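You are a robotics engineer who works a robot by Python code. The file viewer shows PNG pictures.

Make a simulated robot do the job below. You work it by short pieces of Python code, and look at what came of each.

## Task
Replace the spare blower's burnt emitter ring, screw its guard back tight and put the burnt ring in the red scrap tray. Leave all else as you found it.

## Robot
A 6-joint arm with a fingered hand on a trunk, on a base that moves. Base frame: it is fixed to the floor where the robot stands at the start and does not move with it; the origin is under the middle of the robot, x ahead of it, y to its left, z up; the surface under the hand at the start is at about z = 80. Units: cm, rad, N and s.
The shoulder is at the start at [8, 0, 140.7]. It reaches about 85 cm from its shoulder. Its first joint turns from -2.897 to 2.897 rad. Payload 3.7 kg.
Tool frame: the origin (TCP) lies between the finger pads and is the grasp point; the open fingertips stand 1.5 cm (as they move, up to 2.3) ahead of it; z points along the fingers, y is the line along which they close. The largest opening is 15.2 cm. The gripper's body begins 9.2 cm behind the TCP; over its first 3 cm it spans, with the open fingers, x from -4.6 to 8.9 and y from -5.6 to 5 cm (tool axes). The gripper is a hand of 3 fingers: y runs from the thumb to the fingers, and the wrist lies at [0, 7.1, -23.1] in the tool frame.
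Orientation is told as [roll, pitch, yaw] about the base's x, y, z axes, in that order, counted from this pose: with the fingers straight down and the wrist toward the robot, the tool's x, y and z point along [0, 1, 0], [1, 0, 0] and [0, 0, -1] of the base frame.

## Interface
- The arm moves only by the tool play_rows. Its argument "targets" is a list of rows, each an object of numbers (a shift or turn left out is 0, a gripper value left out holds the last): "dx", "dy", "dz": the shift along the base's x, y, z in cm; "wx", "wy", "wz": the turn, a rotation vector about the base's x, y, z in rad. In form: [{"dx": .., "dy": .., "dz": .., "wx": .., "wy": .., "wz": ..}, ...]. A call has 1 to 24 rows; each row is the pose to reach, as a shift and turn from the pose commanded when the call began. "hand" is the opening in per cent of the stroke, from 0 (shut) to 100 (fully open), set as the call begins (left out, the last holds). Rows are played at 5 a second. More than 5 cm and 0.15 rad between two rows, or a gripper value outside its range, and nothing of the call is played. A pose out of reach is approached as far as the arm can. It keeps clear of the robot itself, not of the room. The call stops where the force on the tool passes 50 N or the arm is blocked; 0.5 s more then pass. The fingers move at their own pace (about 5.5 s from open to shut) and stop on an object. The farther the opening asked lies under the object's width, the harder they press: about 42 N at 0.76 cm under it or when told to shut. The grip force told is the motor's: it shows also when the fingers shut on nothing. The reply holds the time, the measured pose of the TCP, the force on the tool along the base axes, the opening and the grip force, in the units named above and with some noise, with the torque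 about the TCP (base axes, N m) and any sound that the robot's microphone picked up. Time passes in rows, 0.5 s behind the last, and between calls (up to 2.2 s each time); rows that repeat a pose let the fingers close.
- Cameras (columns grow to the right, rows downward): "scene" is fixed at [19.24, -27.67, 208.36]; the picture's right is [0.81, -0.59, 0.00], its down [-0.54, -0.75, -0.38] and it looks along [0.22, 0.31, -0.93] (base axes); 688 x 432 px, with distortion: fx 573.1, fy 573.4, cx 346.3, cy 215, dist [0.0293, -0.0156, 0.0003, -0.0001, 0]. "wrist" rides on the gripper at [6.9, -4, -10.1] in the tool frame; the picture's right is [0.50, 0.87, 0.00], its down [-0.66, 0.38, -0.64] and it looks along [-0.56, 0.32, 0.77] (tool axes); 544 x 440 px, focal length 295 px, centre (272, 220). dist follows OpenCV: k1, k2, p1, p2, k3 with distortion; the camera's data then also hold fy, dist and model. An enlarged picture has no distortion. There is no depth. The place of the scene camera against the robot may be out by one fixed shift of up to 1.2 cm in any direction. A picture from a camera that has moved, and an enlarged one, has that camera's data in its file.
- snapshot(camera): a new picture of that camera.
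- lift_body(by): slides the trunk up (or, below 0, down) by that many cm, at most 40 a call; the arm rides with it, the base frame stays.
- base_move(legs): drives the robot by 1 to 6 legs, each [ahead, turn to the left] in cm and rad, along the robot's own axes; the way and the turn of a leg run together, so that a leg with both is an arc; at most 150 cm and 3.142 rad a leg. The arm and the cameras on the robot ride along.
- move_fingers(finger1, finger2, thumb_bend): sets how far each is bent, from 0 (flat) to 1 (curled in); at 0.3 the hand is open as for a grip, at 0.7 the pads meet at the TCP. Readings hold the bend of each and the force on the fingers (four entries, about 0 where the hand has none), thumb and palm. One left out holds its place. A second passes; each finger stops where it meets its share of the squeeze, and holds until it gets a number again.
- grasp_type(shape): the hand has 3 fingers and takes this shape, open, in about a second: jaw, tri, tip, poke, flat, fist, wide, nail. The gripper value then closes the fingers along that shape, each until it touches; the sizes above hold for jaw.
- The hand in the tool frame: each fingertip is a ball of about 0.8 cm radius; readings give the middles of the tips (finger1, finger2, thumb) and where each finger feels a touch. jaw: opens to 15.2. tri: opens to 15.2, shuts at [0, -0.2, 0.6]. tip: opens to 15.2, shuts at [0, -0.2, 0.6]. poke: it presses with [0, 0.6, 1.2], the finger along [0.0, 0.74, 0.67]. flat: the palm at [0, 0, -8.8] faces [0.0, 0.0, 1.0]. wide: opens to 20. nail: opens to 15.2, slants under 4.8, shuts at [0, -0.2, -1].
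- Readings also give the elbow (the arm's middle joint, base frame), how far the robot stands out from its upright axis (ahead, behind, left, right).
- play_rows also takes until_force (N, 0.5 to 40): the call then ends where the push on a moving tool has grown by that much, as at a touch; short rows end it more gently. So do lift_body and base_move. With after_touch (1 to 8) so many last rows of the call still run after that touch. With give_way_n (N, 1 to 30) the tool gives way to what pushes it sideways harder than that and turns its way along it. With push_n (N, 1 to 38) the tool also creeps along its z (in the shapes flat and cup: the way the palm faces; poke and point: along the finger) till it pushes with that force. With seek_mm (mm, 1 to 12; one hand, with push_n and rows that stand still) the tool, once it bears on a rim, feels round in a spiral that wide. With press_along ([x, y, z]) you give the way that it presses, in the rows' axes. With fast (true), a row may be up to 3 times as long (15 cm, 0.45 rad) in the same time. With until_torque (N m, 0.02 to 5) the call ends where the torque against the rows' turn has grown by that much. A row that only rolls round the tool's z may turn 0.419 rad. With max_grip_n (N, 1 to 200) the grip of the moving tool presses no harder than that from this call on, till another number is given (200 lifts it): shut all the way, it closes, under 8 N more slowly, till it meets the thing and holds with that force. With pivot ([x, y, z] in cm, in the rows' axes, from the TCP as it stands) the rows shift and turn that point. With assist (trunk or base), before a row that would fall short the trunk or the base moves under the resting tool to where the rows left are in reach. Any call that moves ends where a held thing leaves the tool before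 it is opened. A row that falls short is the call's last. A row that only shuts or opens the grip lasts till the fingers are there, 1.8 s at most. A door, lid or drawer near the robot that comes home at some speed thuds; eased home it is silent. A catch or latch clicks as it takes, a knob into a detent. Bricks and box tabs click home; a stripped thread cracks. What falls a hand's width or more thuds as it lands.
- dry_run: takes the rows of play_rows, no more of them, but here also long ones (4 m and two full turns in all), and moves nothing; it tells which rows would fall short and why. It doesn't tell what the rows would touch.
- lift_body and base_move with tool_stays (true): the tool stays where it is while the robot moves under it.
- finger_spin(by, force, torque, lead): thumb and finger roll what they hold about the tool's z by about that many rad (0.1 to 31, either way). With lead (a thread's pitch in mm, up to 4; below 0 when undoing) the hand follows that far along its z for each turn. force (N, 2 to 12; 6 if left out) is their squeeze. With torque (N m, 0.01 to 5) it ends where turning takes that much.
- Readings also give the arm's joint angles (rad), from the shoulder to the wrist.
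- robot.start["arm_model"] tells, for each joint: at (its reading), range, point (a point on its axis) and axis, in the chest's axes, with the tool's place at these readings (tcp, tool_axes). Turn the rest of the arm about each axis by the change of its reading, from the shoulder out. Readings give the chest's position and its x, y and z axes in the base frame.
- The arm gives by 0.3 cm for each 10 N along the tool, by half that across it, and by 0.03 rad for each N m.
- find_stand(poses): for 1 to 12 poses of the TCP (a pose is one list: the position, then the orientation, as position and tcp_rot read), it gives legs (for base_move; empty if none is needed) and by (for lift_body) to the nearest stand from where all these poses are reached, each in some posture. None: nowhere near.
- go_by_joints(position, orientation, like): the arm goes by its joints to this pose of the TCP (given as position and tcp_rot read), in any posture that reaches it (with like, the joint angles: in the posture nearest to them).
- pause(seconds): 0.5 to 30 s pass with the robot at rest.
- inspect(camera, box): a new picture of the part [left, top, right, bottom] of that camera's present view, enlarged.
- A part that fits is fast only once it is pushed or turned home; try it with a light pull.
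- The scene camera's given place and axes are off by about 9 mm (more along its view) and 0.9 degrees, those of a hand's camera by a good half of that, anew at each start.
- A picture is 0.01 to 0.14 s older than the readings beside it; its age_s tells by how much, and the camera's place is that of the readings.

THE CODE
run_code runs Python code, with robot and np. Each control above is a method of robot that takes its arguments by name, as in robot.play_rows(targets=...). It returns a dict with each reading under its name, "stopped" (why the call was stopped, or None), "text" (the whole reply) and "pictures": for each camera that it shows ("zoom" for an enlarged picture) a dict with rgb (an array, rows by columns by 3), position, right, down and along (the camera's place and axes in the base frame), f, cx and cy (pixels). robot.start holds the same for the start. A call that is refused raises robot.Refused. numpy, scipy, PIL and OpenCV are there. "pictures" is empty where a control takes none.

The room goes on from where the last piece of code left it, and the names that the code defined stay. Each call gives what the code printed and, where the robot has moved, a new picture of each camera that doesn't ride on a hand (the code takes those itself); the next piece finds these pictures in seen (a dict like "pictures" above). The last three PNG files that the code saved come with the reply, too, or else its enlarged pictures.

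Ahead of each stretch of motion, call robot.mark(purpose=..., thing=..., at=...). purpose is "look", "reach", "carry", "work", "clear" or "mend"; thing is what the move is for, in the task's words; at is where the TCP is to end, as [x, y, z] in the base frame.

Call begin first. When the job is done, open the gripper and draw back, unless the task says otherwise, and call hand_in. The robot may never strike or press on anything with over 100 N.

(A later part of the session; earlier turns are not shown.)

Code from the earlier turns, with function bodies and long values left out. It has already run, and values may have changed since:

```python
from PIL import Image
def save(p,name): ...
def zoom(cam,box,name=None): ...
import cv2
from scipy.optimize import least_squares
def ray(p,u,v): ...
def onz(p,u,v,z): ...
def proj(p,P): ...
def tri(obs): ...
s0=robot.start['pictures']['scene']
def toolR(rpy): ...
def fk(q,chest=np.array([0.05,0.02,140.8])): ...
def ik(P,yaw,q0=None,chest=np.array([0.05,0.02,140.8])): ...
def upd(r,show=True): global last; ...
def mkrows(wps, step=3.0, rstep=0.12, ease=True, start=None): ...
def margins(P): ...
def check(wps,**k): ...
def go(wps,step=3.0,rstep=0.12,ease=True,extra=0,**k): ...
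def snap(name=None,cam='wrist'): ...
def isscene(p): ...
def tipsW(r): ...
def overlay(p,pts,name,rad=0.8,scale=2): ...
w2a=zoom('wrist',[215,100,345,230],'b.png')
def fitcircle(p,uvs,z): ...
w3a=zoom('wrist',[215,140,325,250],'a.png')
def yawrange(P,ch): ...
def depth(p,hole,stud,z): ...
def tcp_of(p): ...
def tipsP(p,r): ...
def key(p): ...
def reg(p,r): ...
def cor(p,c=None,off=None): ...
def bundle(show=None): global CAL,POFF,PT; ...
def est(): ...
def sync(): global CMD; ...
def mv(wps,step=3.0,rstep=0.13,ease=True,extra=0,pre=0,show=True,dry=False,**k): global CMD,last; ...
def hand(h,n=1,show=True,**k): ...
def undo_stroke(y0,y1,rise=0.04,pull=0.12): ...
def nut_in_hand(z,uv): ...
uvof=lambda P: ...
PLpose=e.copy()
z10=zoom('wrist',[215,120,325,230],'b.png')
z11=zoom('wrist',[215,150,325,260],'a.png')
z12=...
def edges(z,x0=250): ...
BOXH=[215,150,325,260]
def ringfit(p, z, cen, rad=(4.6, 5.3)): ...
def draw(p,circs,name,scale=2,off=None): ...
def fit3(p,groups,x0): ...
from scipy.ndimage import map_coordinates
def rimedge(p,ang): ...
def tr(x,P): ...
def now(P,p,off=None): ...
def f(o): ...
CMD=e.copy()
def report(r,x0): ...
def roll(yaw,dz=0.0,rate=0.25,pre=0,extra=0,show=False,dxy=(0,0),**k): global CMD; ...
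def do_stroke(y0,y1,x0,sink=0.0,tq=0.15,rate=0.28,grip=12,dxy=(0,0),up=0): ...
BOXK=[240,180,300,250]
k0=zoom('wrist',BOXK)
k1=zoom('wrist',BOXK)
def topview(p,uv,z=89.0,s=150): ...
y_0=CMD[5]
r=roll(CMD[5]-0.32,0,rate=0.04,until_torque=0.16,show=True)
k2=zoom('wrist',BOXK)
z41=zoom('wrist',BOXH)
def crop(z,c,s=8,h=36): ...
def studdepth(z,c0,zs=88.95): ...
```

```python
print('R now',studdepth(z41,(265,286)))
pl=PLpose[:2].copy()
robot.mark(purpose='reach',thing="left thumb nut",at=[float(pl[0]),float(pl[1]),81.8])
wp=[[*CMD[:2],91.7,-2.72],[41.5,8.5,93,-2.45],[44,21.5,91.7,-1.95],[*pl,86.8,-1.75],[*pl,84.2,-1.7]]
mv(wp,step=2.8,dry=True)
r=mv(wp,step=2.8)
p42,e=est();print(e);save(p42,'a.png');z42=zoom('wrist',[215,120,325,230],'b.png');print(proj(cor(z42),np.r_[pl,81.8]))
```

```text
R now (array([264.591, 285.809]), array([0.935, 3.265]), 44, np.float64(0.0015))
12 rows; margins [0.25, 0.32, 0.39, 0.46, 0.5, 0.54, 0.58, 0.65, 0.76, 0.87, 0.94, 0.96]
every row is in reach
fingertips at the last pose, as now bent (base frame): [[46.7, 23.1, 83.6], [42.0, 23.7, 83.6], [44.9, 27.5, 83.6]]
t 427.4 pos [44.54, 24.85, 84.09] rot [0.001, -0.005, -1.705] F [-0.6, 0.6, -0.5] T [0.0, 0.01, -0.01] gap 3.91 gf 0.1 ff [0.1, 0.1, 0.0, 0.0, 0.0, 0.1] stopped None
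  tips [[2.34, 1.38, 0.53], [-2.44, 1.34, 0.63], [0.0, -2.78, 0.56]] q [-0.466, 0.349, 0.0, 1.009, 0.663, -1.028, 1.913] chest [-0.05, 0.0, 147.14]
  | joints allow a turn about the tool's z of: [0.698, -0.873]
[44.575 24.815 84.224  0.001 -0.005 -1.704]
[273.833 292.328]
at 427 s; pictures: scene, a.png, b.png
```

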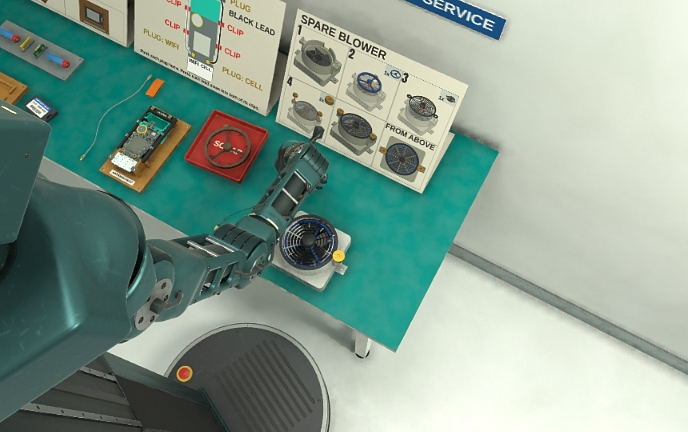

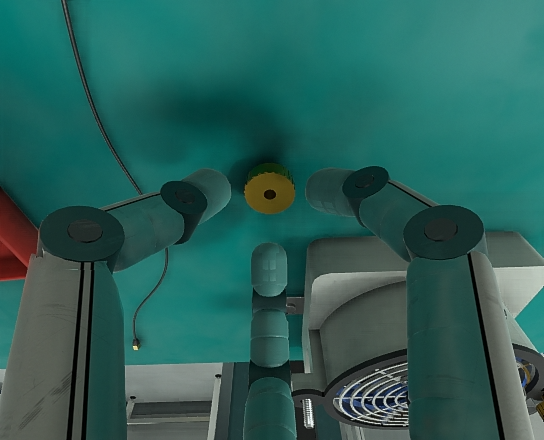

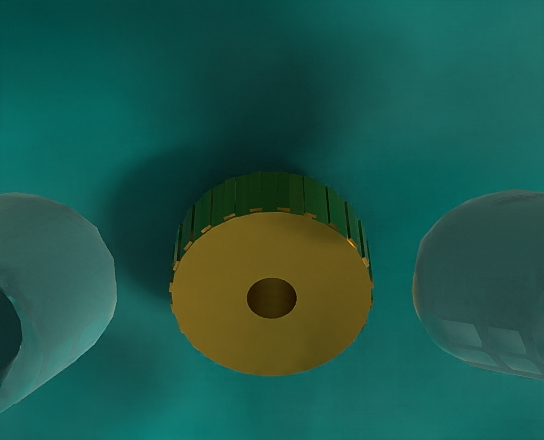

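```python
CMD=(CMD+2*e)/3
pl=(pl+onz(cor(z42),272,298,81.8)[:2])/2
r=mv([[*pl,81.8,-1.7]],step=0.6,until_force=3)
p,e=est();print(e);zpick=e[2]
r=hand(0,2,max_grip_n=12)
assert 1.9<r['finger_gap']<2.6
z43=zoom('wrist',BOXH,'a.png')
NL=np.array([34.3,18.1])
robot.mark(purpose='carry',thing="left thumb nut, onto its stud",at=[34.3,18.1,89.4])
r=mv([[*pl,85.5,-1.68],[42.7,23.5,91.3,-1.4],[36,19.2,92.3,-0.93],[*NL,91.15,-0.75]],step=2.5,extra=1)
p44,e=est();print(e);save(p44,'b.png');z44=zoom('wrist',[205,125,335,255],'c.png')
```

```text
t 429.1 pos [44.53, 24.72, 81.78] rot [0.005, 0.002, -1.704] F [-0.5, 0.5, -0.6] T [-0.04, 0.0, 0.01] gap 3.91 gf 0.1 ff [0.0, 0.0, 0.0, 0.0, 0.1, 0.1] stopped None
  tips [[2.34, 1.38, 0.53], [-2.44, 1.34, 0.63], [0.0, -2.78, 0.56]] q [-0.459, 0.386, 0.0, 0.845, 0.728, -0.929, 1.805] chest [-0.08, -0.02, 147.14]
  | joints allow a turn about the tool's z of: [0.698, -0.524]
[44.541 24.635 81.829  0.005  0.002 -1.705]
t 430.7 pos [44.5, 24.71, 81.76] rot [0.005, 0.002, -1.704] F [-0.7, -0.1, 0.2] T [0.0, -0.01, -0.01] gap 2.04 gf 8.6 ff [7.3, 8.4, 0.1, 0.0, 8.7, 0.0] stopped None
  tips [[1.48, 0.93, 0.48], [-1.71, 1.05, 0.65], [0.05, -1.75, 0.64]] q [-0.459, 0.384, 0.0, 0.846, 0.728, -0.93, 1.805] chest [-0.06, 0.0, 147.14]
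  | mean force: [0.04, 0.35, 0.18]
  | touch: [[0.96, 0.59, 0.62], [-1.21, 0.68, 0.63], [0.04, -1.19, 0.57]]
  | joints allow a turn about the tool's z of: [0.698, -0.524]
t 433.3 pos [34.23, 18.18, 91.15] rot [-0.002, 0.002, -0.751] F [0.5, 0.1, -1.1] T [0.01, 0.04, 0.02] gap 2.0 gf 9.2 ff [7.0, 8.2, 0.1, 0.0, 8.2, 0.0] stopped None
  tips [[1.44, 0.91, 0.61], [-1.71, 1.05, 0.65], [0.05, -1.75, 0.64]] q [-0.398, 0.129, 0.0, 1.585, 0.684, -1.953, 1.335] chest [-0.08, -0.01, 147.14]
  | touch: [[1.04, 0.6, 0.61], [-1.16, 0.66, 0.59], [-0.01, -1.19, 0.64]]
  | joints allow a turn about the tool's z of: [1.571, 0.0]
[34.33  18.075 91.087 -0.003  0.002 -0.75 ]
at 433 s; pictures: scene, a.png, b.png, c.png
```

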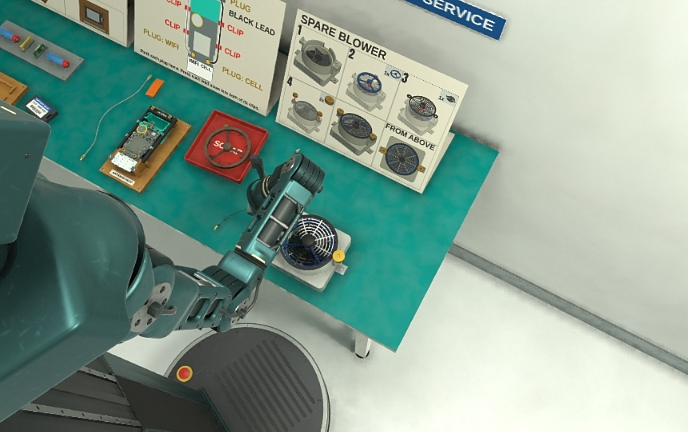

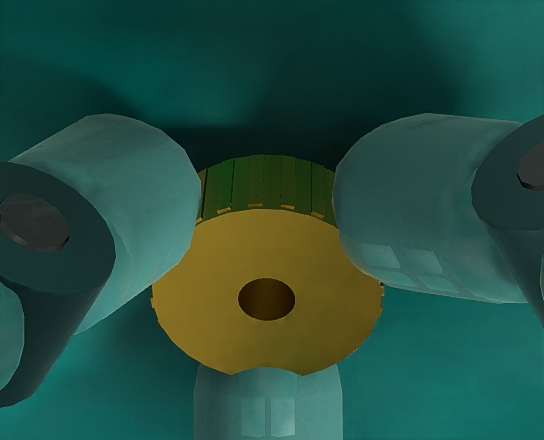

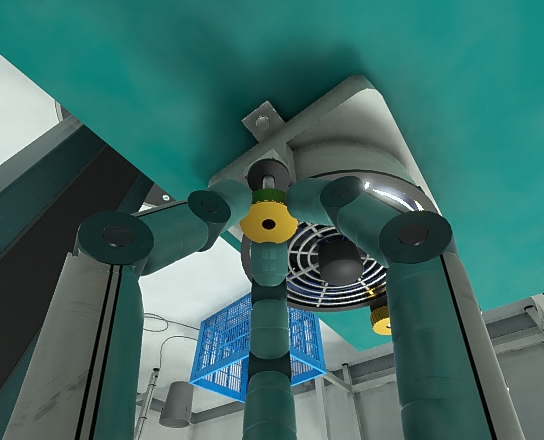

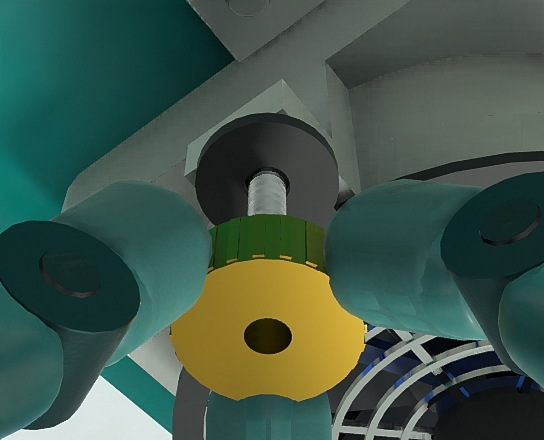

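```python
c=cor(z44)
d=c['position'][:2]-NL;d/=np.linalg.norm(d)
sb=onz(c,267,171,87.55)[:2]-0.3*d
nt=onz(c,267.5,336,e[2]+0.0)[:2]
corr=((sb+NL)/2-nt);print(sb,nt,corr)
assert np.linalg.norm(corr)<.25
CMD=e.copy();tg=CMD[:2]+corr*0.7
r=mv([[*tg,90.85,-0.74],[*tg,89.0,-0.7]],step=0.2,until_force=3)
p45,e=est();print(e);z45=zoom('wrist',BOXH,'a.png');print(edges(z45,250))
```

```text
[34.319 18.092] [34.328 18.016] [-0.019  0.08 ]
t 436.2 pos [34.18, 18.14, 89.45] rot [0.001, 0.004, -0.708] F [0.4, 0.5, 1.4] T [0.05, 0.01, 0.01] gap 2.04 gf 10.1 ff [7.7, 9.3, 0.0, 0.0, 9.5, 0.0] stopped stopped in row 12: the force on the tool changed by as much as was asked; the commanded pose now lies on the row's line, as far along as the tool got
  tips [[1.61, 0.92, 0.64], [-1.71, 1.05, 0.65], [0.05, -1.75, 0.64]] q [-0.401, 0.136, 0.0, 1.515, 0.665, -1.927, 1.26] chest [-0.03, 0.06, 147.14]
  | touch: [[0.99, 0.57, 0.59], [-1.18, 0.58, 0.65], [0.03, -1.23, 0.53]]
  | joints allow a turn about the tool's z of: [1.745, -0.175]
  | stopped in row 12: the force on the tool changed by as much as was asked; the commanded pose now lies on the row's line, as far along as the tool got
[34.271 18.192 89.446  0.001  0.004 -0.707]
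(102.4, 206.8, 104.4)
at 436 s; pictures: scene, a.png
```

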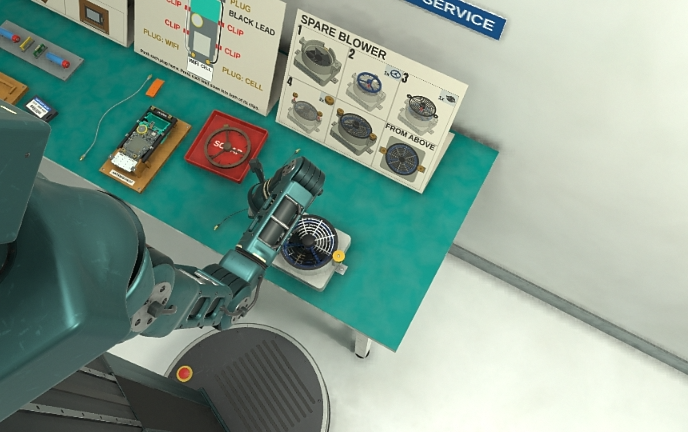

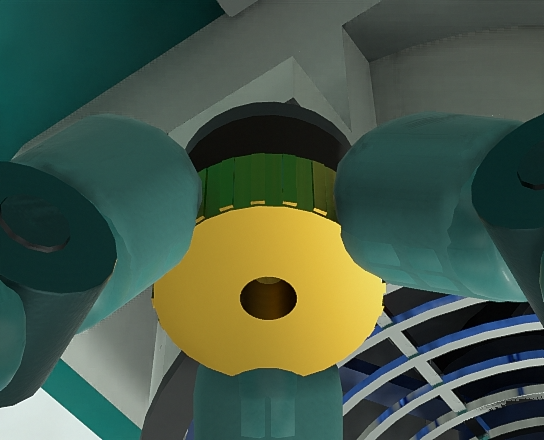

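```python
robot.mark(purpose='work',thing="screw the left thumb nut tight",at=[34.3,18.1,89.1])
r=roll(-2.4,-0.1,rate=0.2,until_torque=0.15,dxy=(0,-0.04));z=report(r,240);save(z,'a.png');nL=1
if not r['stopped']:
    for nm in 'bbc':
        r,z=do_stroke(-0.7,-2.4,240,sink=0.04);save(z,nm+'.png');nL+=1
        if r['stopped']:break
```

```text
438.8 tcp [34.396 18.158 89.351] yaw -2.402 F [-0.2, 0.5, 2.6] Tz 0.02 gap 2.06 12.4 (113.7, 202.6, 88.8) []
444.6 tcp [34.319 18.153 89.302] yaw -2.393 F [1.3, -1.5, 0.6] Tz 0.02 gap 2.12 8.3 (112.5, 203.3, 90.8) []
450.4 tcp [34.392 18.085 89.32 ] yaw -2.398 F [-0.1, -1.6, 0.6] Tz -0.01 gap 2.2 9.5 (113.8, 197.4, 83.6) []
456.8 tcp [34.347 18.174 89.171] yaw -2.399 F [0.6, 1.8, -0.4] Tz 0.02 gap 2.31 11.9 (116.8, 197.9, 81.0) []
at 457 s; pictures: scene, a.png, b.png, c.png
```

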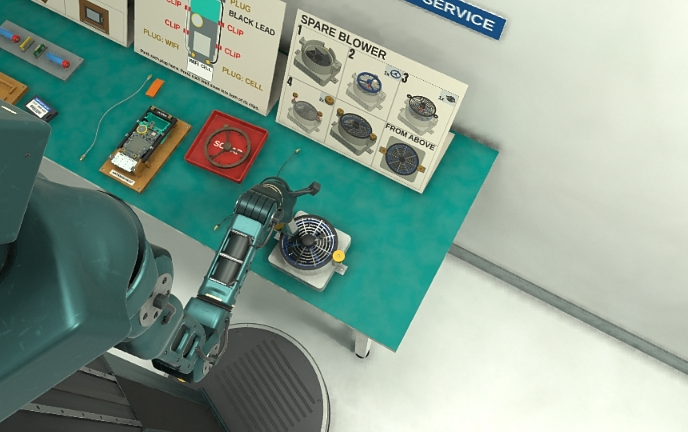

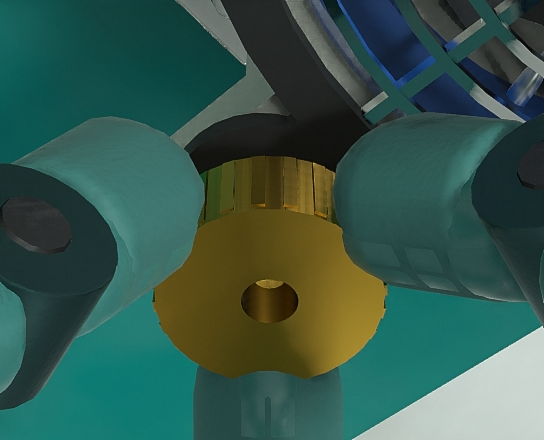

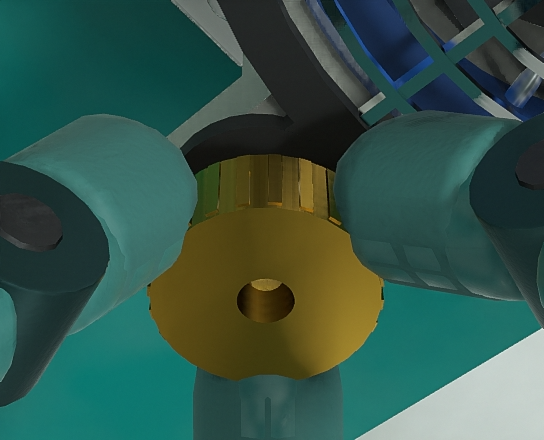

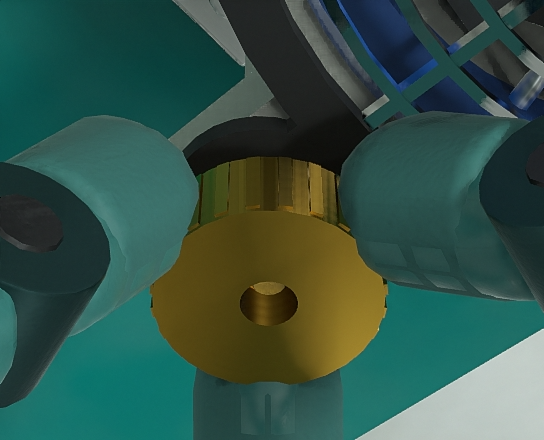

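```python
for i in range(14):
    r,z=do_stroke(-0.7,-2.4,240,sink=0.022 if nL<12 else 0,rate=0.28 if nL<14 else 0.18,tq=0.12);nL+=1
    if r['stopped'] or r['finger_gap']<1.7:break
print(nL);save(z,'a.png');k0=zoom('wrist',BOXK,'b.png')
```

```text
463.3 tcp [34.305 18.036 89.217] yaw -2.394 F [0.9, 0.9, -0.9] Tz 0.08 gap 2.29 12.7 (111.8, 192.0, 80.2) []
469.1 tcp [34.307 18.108 89.204] yaw -2.398 F [-0.7, 0.0, 0.0] Tz 0.01 gap 2.09 8.4 (114.8, 197.1, 82.3) []
474.8 tcp [34.374 18.068 89.084] yaw -2.397 F [2.3, 0.5, 0.0] Tz 0.06 gap 2.06 11.6 (121.2, 205.1, 83.8) []
481.1 tcp [34.278 18.157 88.959] yaw -2.394 F [0.1, -0.6, -3.0] Tz 0.03 gap 2.12 12.3 (117.0, 185.2, 68.1) []
487.6 tcp [34.311 18.022 89.003] yaw -2.401 F [-0.2, -1.6, 0.0] Tz 0.01 gap 2.28 8.9 (124.5, 202.5, 78.0) []
493.5 tcp [34.351 18.066 88.976] yaw -2.398 F [-1.1, -1.6, -0.1] Tz 0.1 gap 2.29 12.1 (124.9, 203.3, 78.5) []
499.1 tcp [34.245 18.093 88.95 ] yaw -2.402 F [0.1, -3.8, 0.0] Tz 0.02 gap 2.3 11.9 (123.7, 205.6, 81.9) []
506.5 tcp [34.272 18.144 88.983] yaw -2.393 F [1.3, 0.5, 1.2] Tz -0.01 gap 1.96 8.8 (123.9, 175.4, 51.5) []
512.5 tcp [34.302 18.069 88.983] yaw -2.4 F [1.3, 0.4, -1.4] Tz 0.01 gap 2.09 8.7 (125.0, 200.3, 75.4) []
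518.8 tcp [34.279 18.118 88.892] yaw -2.395 F [0.5, 1.9, -3.1] Tz 0.06 gap 2.27 12.1 (122.4, 184.2, 61.8) []
525.6 tcp [34.378 18.053 89.037] yaw -2.395 F [-1.4, -3.3, 0.8] Tz 0.03 gap 2.39 12.3 (123.7, 196.7, 72.9) []
STOPPED stopped in row 10: the torque grew by the amount asked; the commanded pose is now the measured one
531.9 tcp [34.344 18.137 88.984] yaw -2.014 F [-0.8, -1.1, 0.5] Tz 0.02 gap 2.21 11.8 (124.7, 208.6, 83.9) ['stopped in row 10: the torque grew by the amount asked; the commanded pose is now the measured one']
16
at 532 s; pictures: scene, a.png, b.png
```

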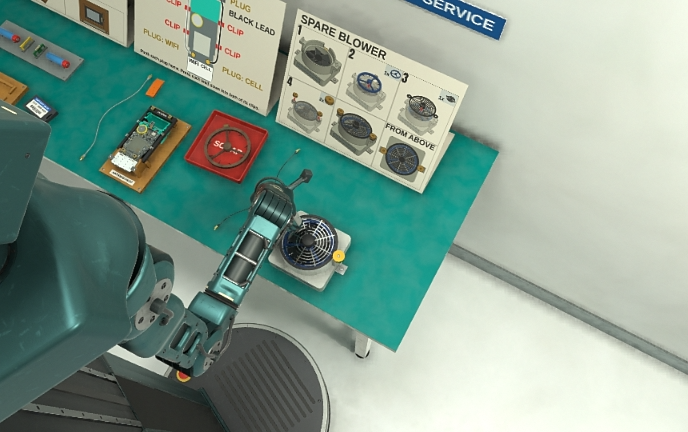

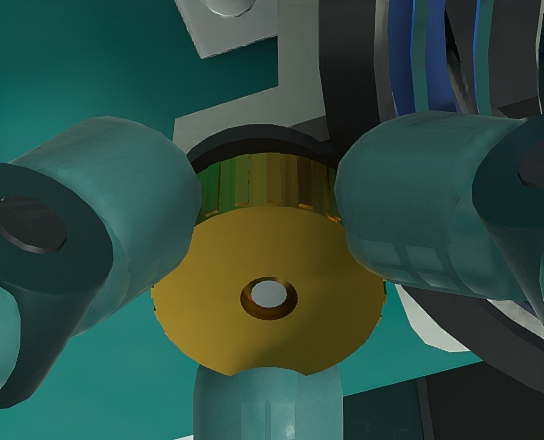

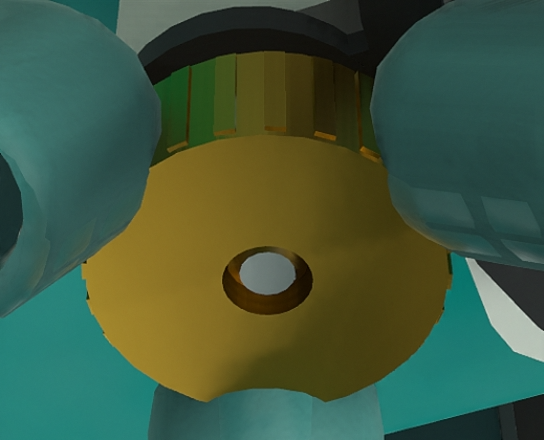

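```python
y_0=CMD[5]
r=roll(-2.41,0,rate=0.045,until_torque=0.25,show=True)
k1=zoom('wrist',BOXK);print(r['tcp_rot'][2]-y_0)
Image.fromarray(np.hstack([k0['rgb'],k1['rgb']]).astype('uint8')).save('a.png')
```

```text
t 535.4 pos [34.3, 18.18, 88.96] rot [0.003, 0.0, -2.405] F [1.3, -0.4, 0.8] T [-0.04, 0.01, 0.19] gap 2.21 gf 12.1 ff [11.9, 10.8, 0.0, 0.0, 11.1, 0.1] stopped None
  tips [[1.56, 0.88, 0.57], [-1.74, 0.95, 0.55], [-0.03, -1.7, 0.47]] q [-0.565, -0.143, 0.0, 1.813, 0.129, -0.983, 2.937] chest [0.02, -0.05, 147.17]
  | touch: [[1.08, 0.74, 0.59], [-1.23, 0.68, 0.52], [0.07, -1.3, 0.49]]
  | joints allow a turn about the tool's z of: [0.0, -1.92]
-0.39199124011278785
at 535 s; pictures: scene, a.png
```

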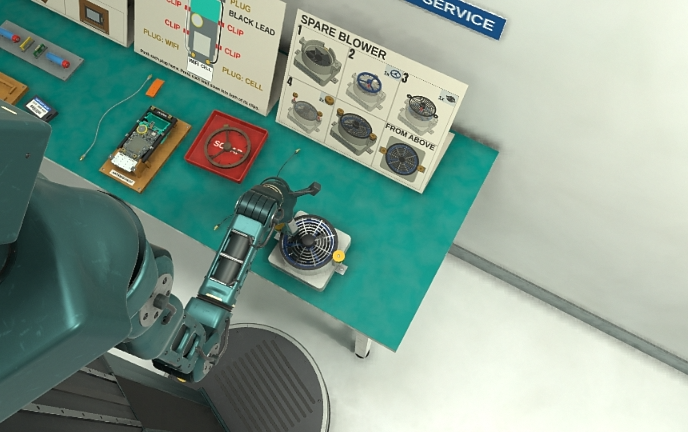

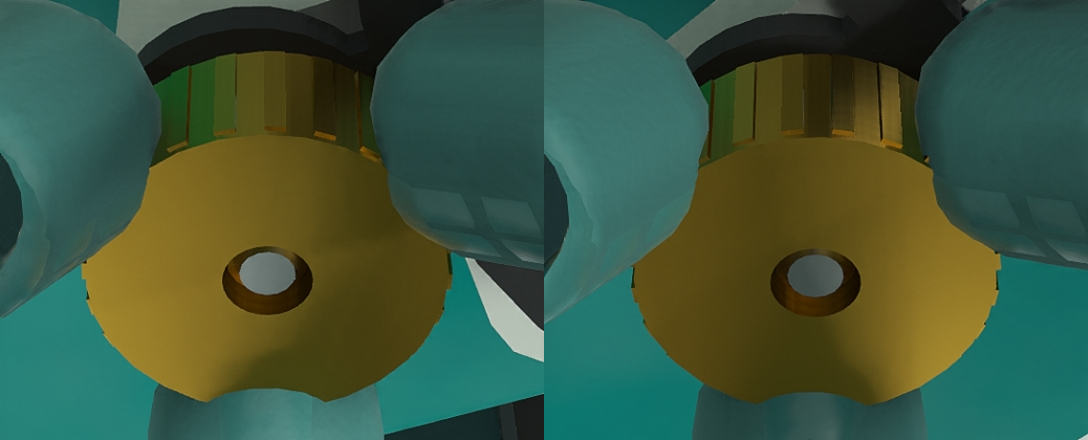

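```python
hand(24,show=False)
z46=zoom('wrist',BOXH,'a.png');k2=zoom('wrist',BOXK)
def findstud(z):
    im=np.asarray(z['rgb']).astype(float);sub=im[240:330,230:310,2];w=sub>0.6*np.percentile(sub,98);Y,X=np.nonzero(w);return int(X.mean()+230),int(Y.mean()+240)
print('L now',studdepth(z46,findstud(z46)),studdepth(k2,findstud(k2)))
print('L gripped',studdepth(k0,findstud(k0)),studdepth(k1,findstud(k1)))
print('L before',studdepth(w3a,(279,301)),studdepth(w2a,(238,288)))
Image.fromarray(np.hstack([crop(w3a,(279,301)),crop(z46,findstud(z46))])).save('b.png')
```

```text
L now (array([272.659, 293.902]), array([0.918, 3.206]), 44, np.float64(0.0029)) (array([273.319, 273.301]), array([0.94 , 3.216]), 44, np.float64(0.0017))
L gripped (array([266.83 , 273.018]), array([0.833, 3.207]), 44, np.float64(0.0013)) (array([271.423, 275.266]), array([0.812, 3.223]), 44, np.float64(0.0025))
L before (array([278.886, 300.871]), array([0.974, 3.197]), 42, np.float64(0.0032)) (array([237.7  , 288.249]), array([0.956, 3.21 ]), 44, np.float64(0.0025))
at 537 s; pictures: scene, a.png, b.png
```

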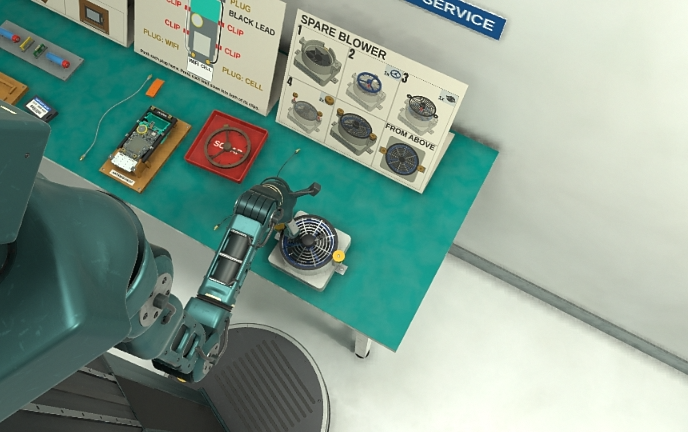

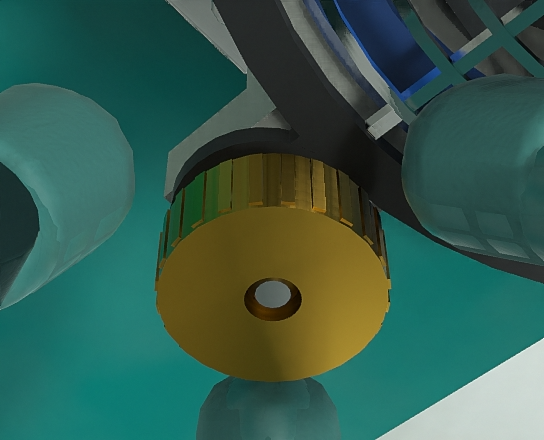

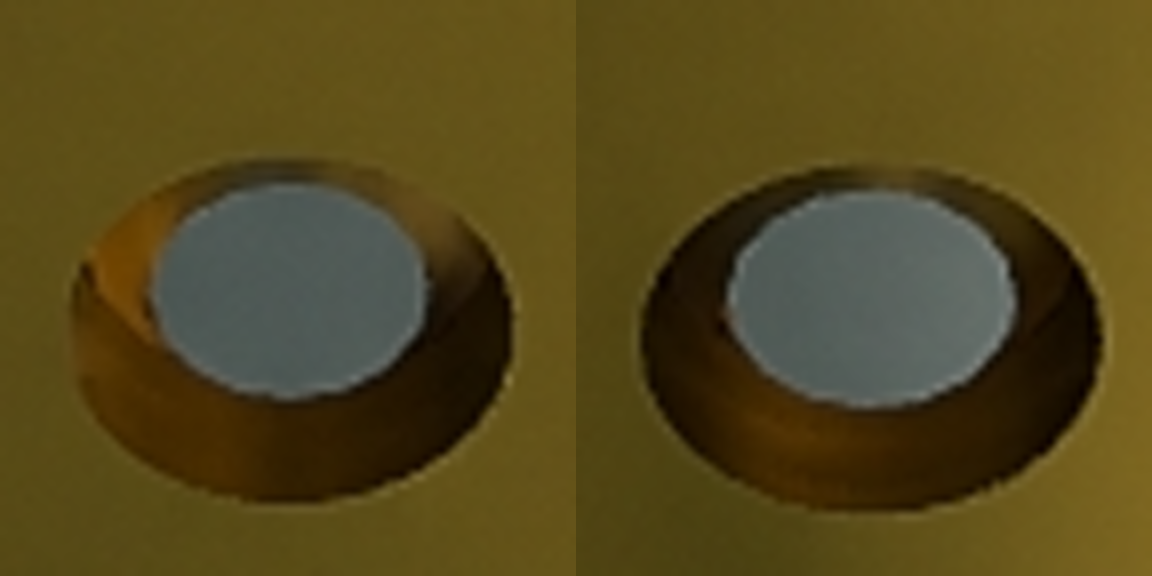

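```python
robot.mark(purpose='clear',thing="left thumb nut and the spare blower",at=[37,27,103])
r=mv([[*CMD[:2],92.5,-2.35]],step=1.8,show=False)
wp=[[35,20,98,-2.1],[37,27,103,-1.85]]
mv(wp,step=2,dry=True)
r=mv(wp,step=1.0,hand=100)
p47=snap('a.png')
f1=zoom('scene',[255,200,365,300],'b.png')
sf=snap(cam='scene')
Image.fromarray(np.vstack([s0['rgb'],sf['rgb']]).astype('uint8')).save('c.png')
```

```text
9 rows; margins [0.16, 0.23, 0.29, 0.33, 0.36, 0.37, 0.38, 0.38, 0.39]
every row is in reach
fingertips at the last pose, as now bent (base frame): [[38.8, 25.1, 102.4], [34.4, 26.3, 102.4], [37.7, 29.4, 102.4]]
t 541.1 pos [36.99, 27.06, 102.98] rot [0.002, -0.004, -1.856] F [0.4, -0.3, 1.2] T [0.0, -0.04, 0.03] gap 15.2 gf 0.2 ff [0.0, 0.0, 0.1, 0.1, 0.0, 0.0] stopped None
  tips [[7.36, 4.15, 0.61], [-7.31, 4.14, 0.67], [0.01, -8.51, 0.61]] q [-0.642, 0.195, 0.0, 1.967, 0.394, -1.574, 2.618] chest [0.01, -0.03, 147.25]
  | joints allow a turn about the tool's z of: [0.349, -0.873]
at 541 s; pictures: scene, a.png, b.png, c.png
```

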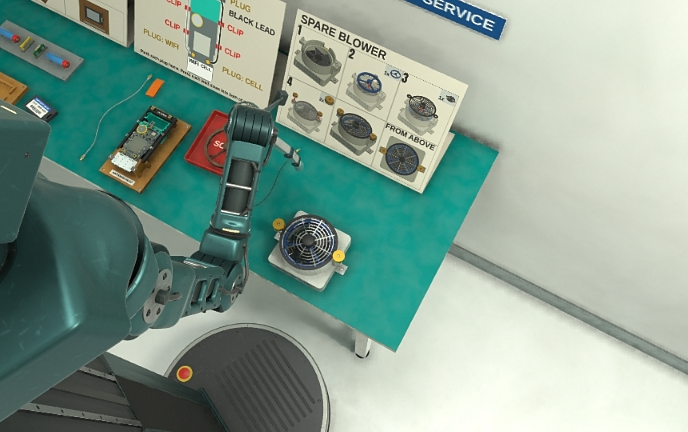

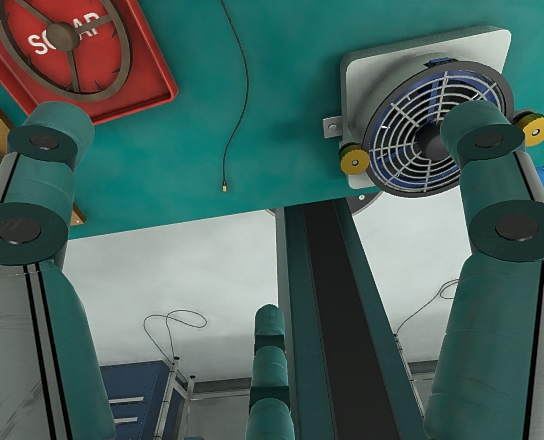

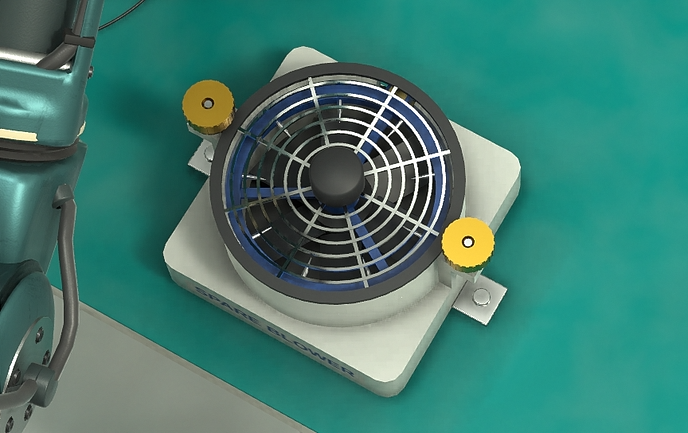

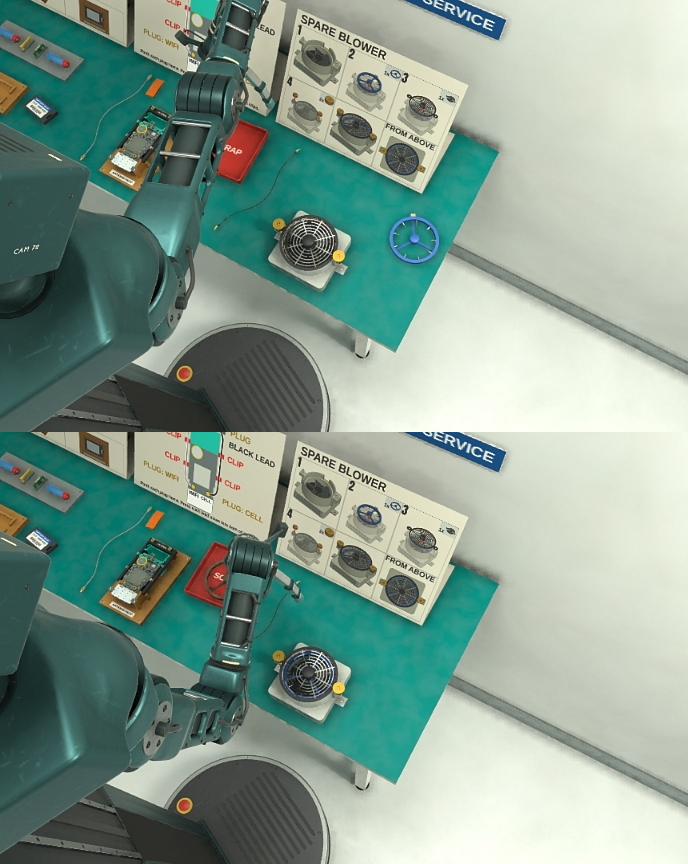

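Request:
hand_in()

```text
Handed in.
```

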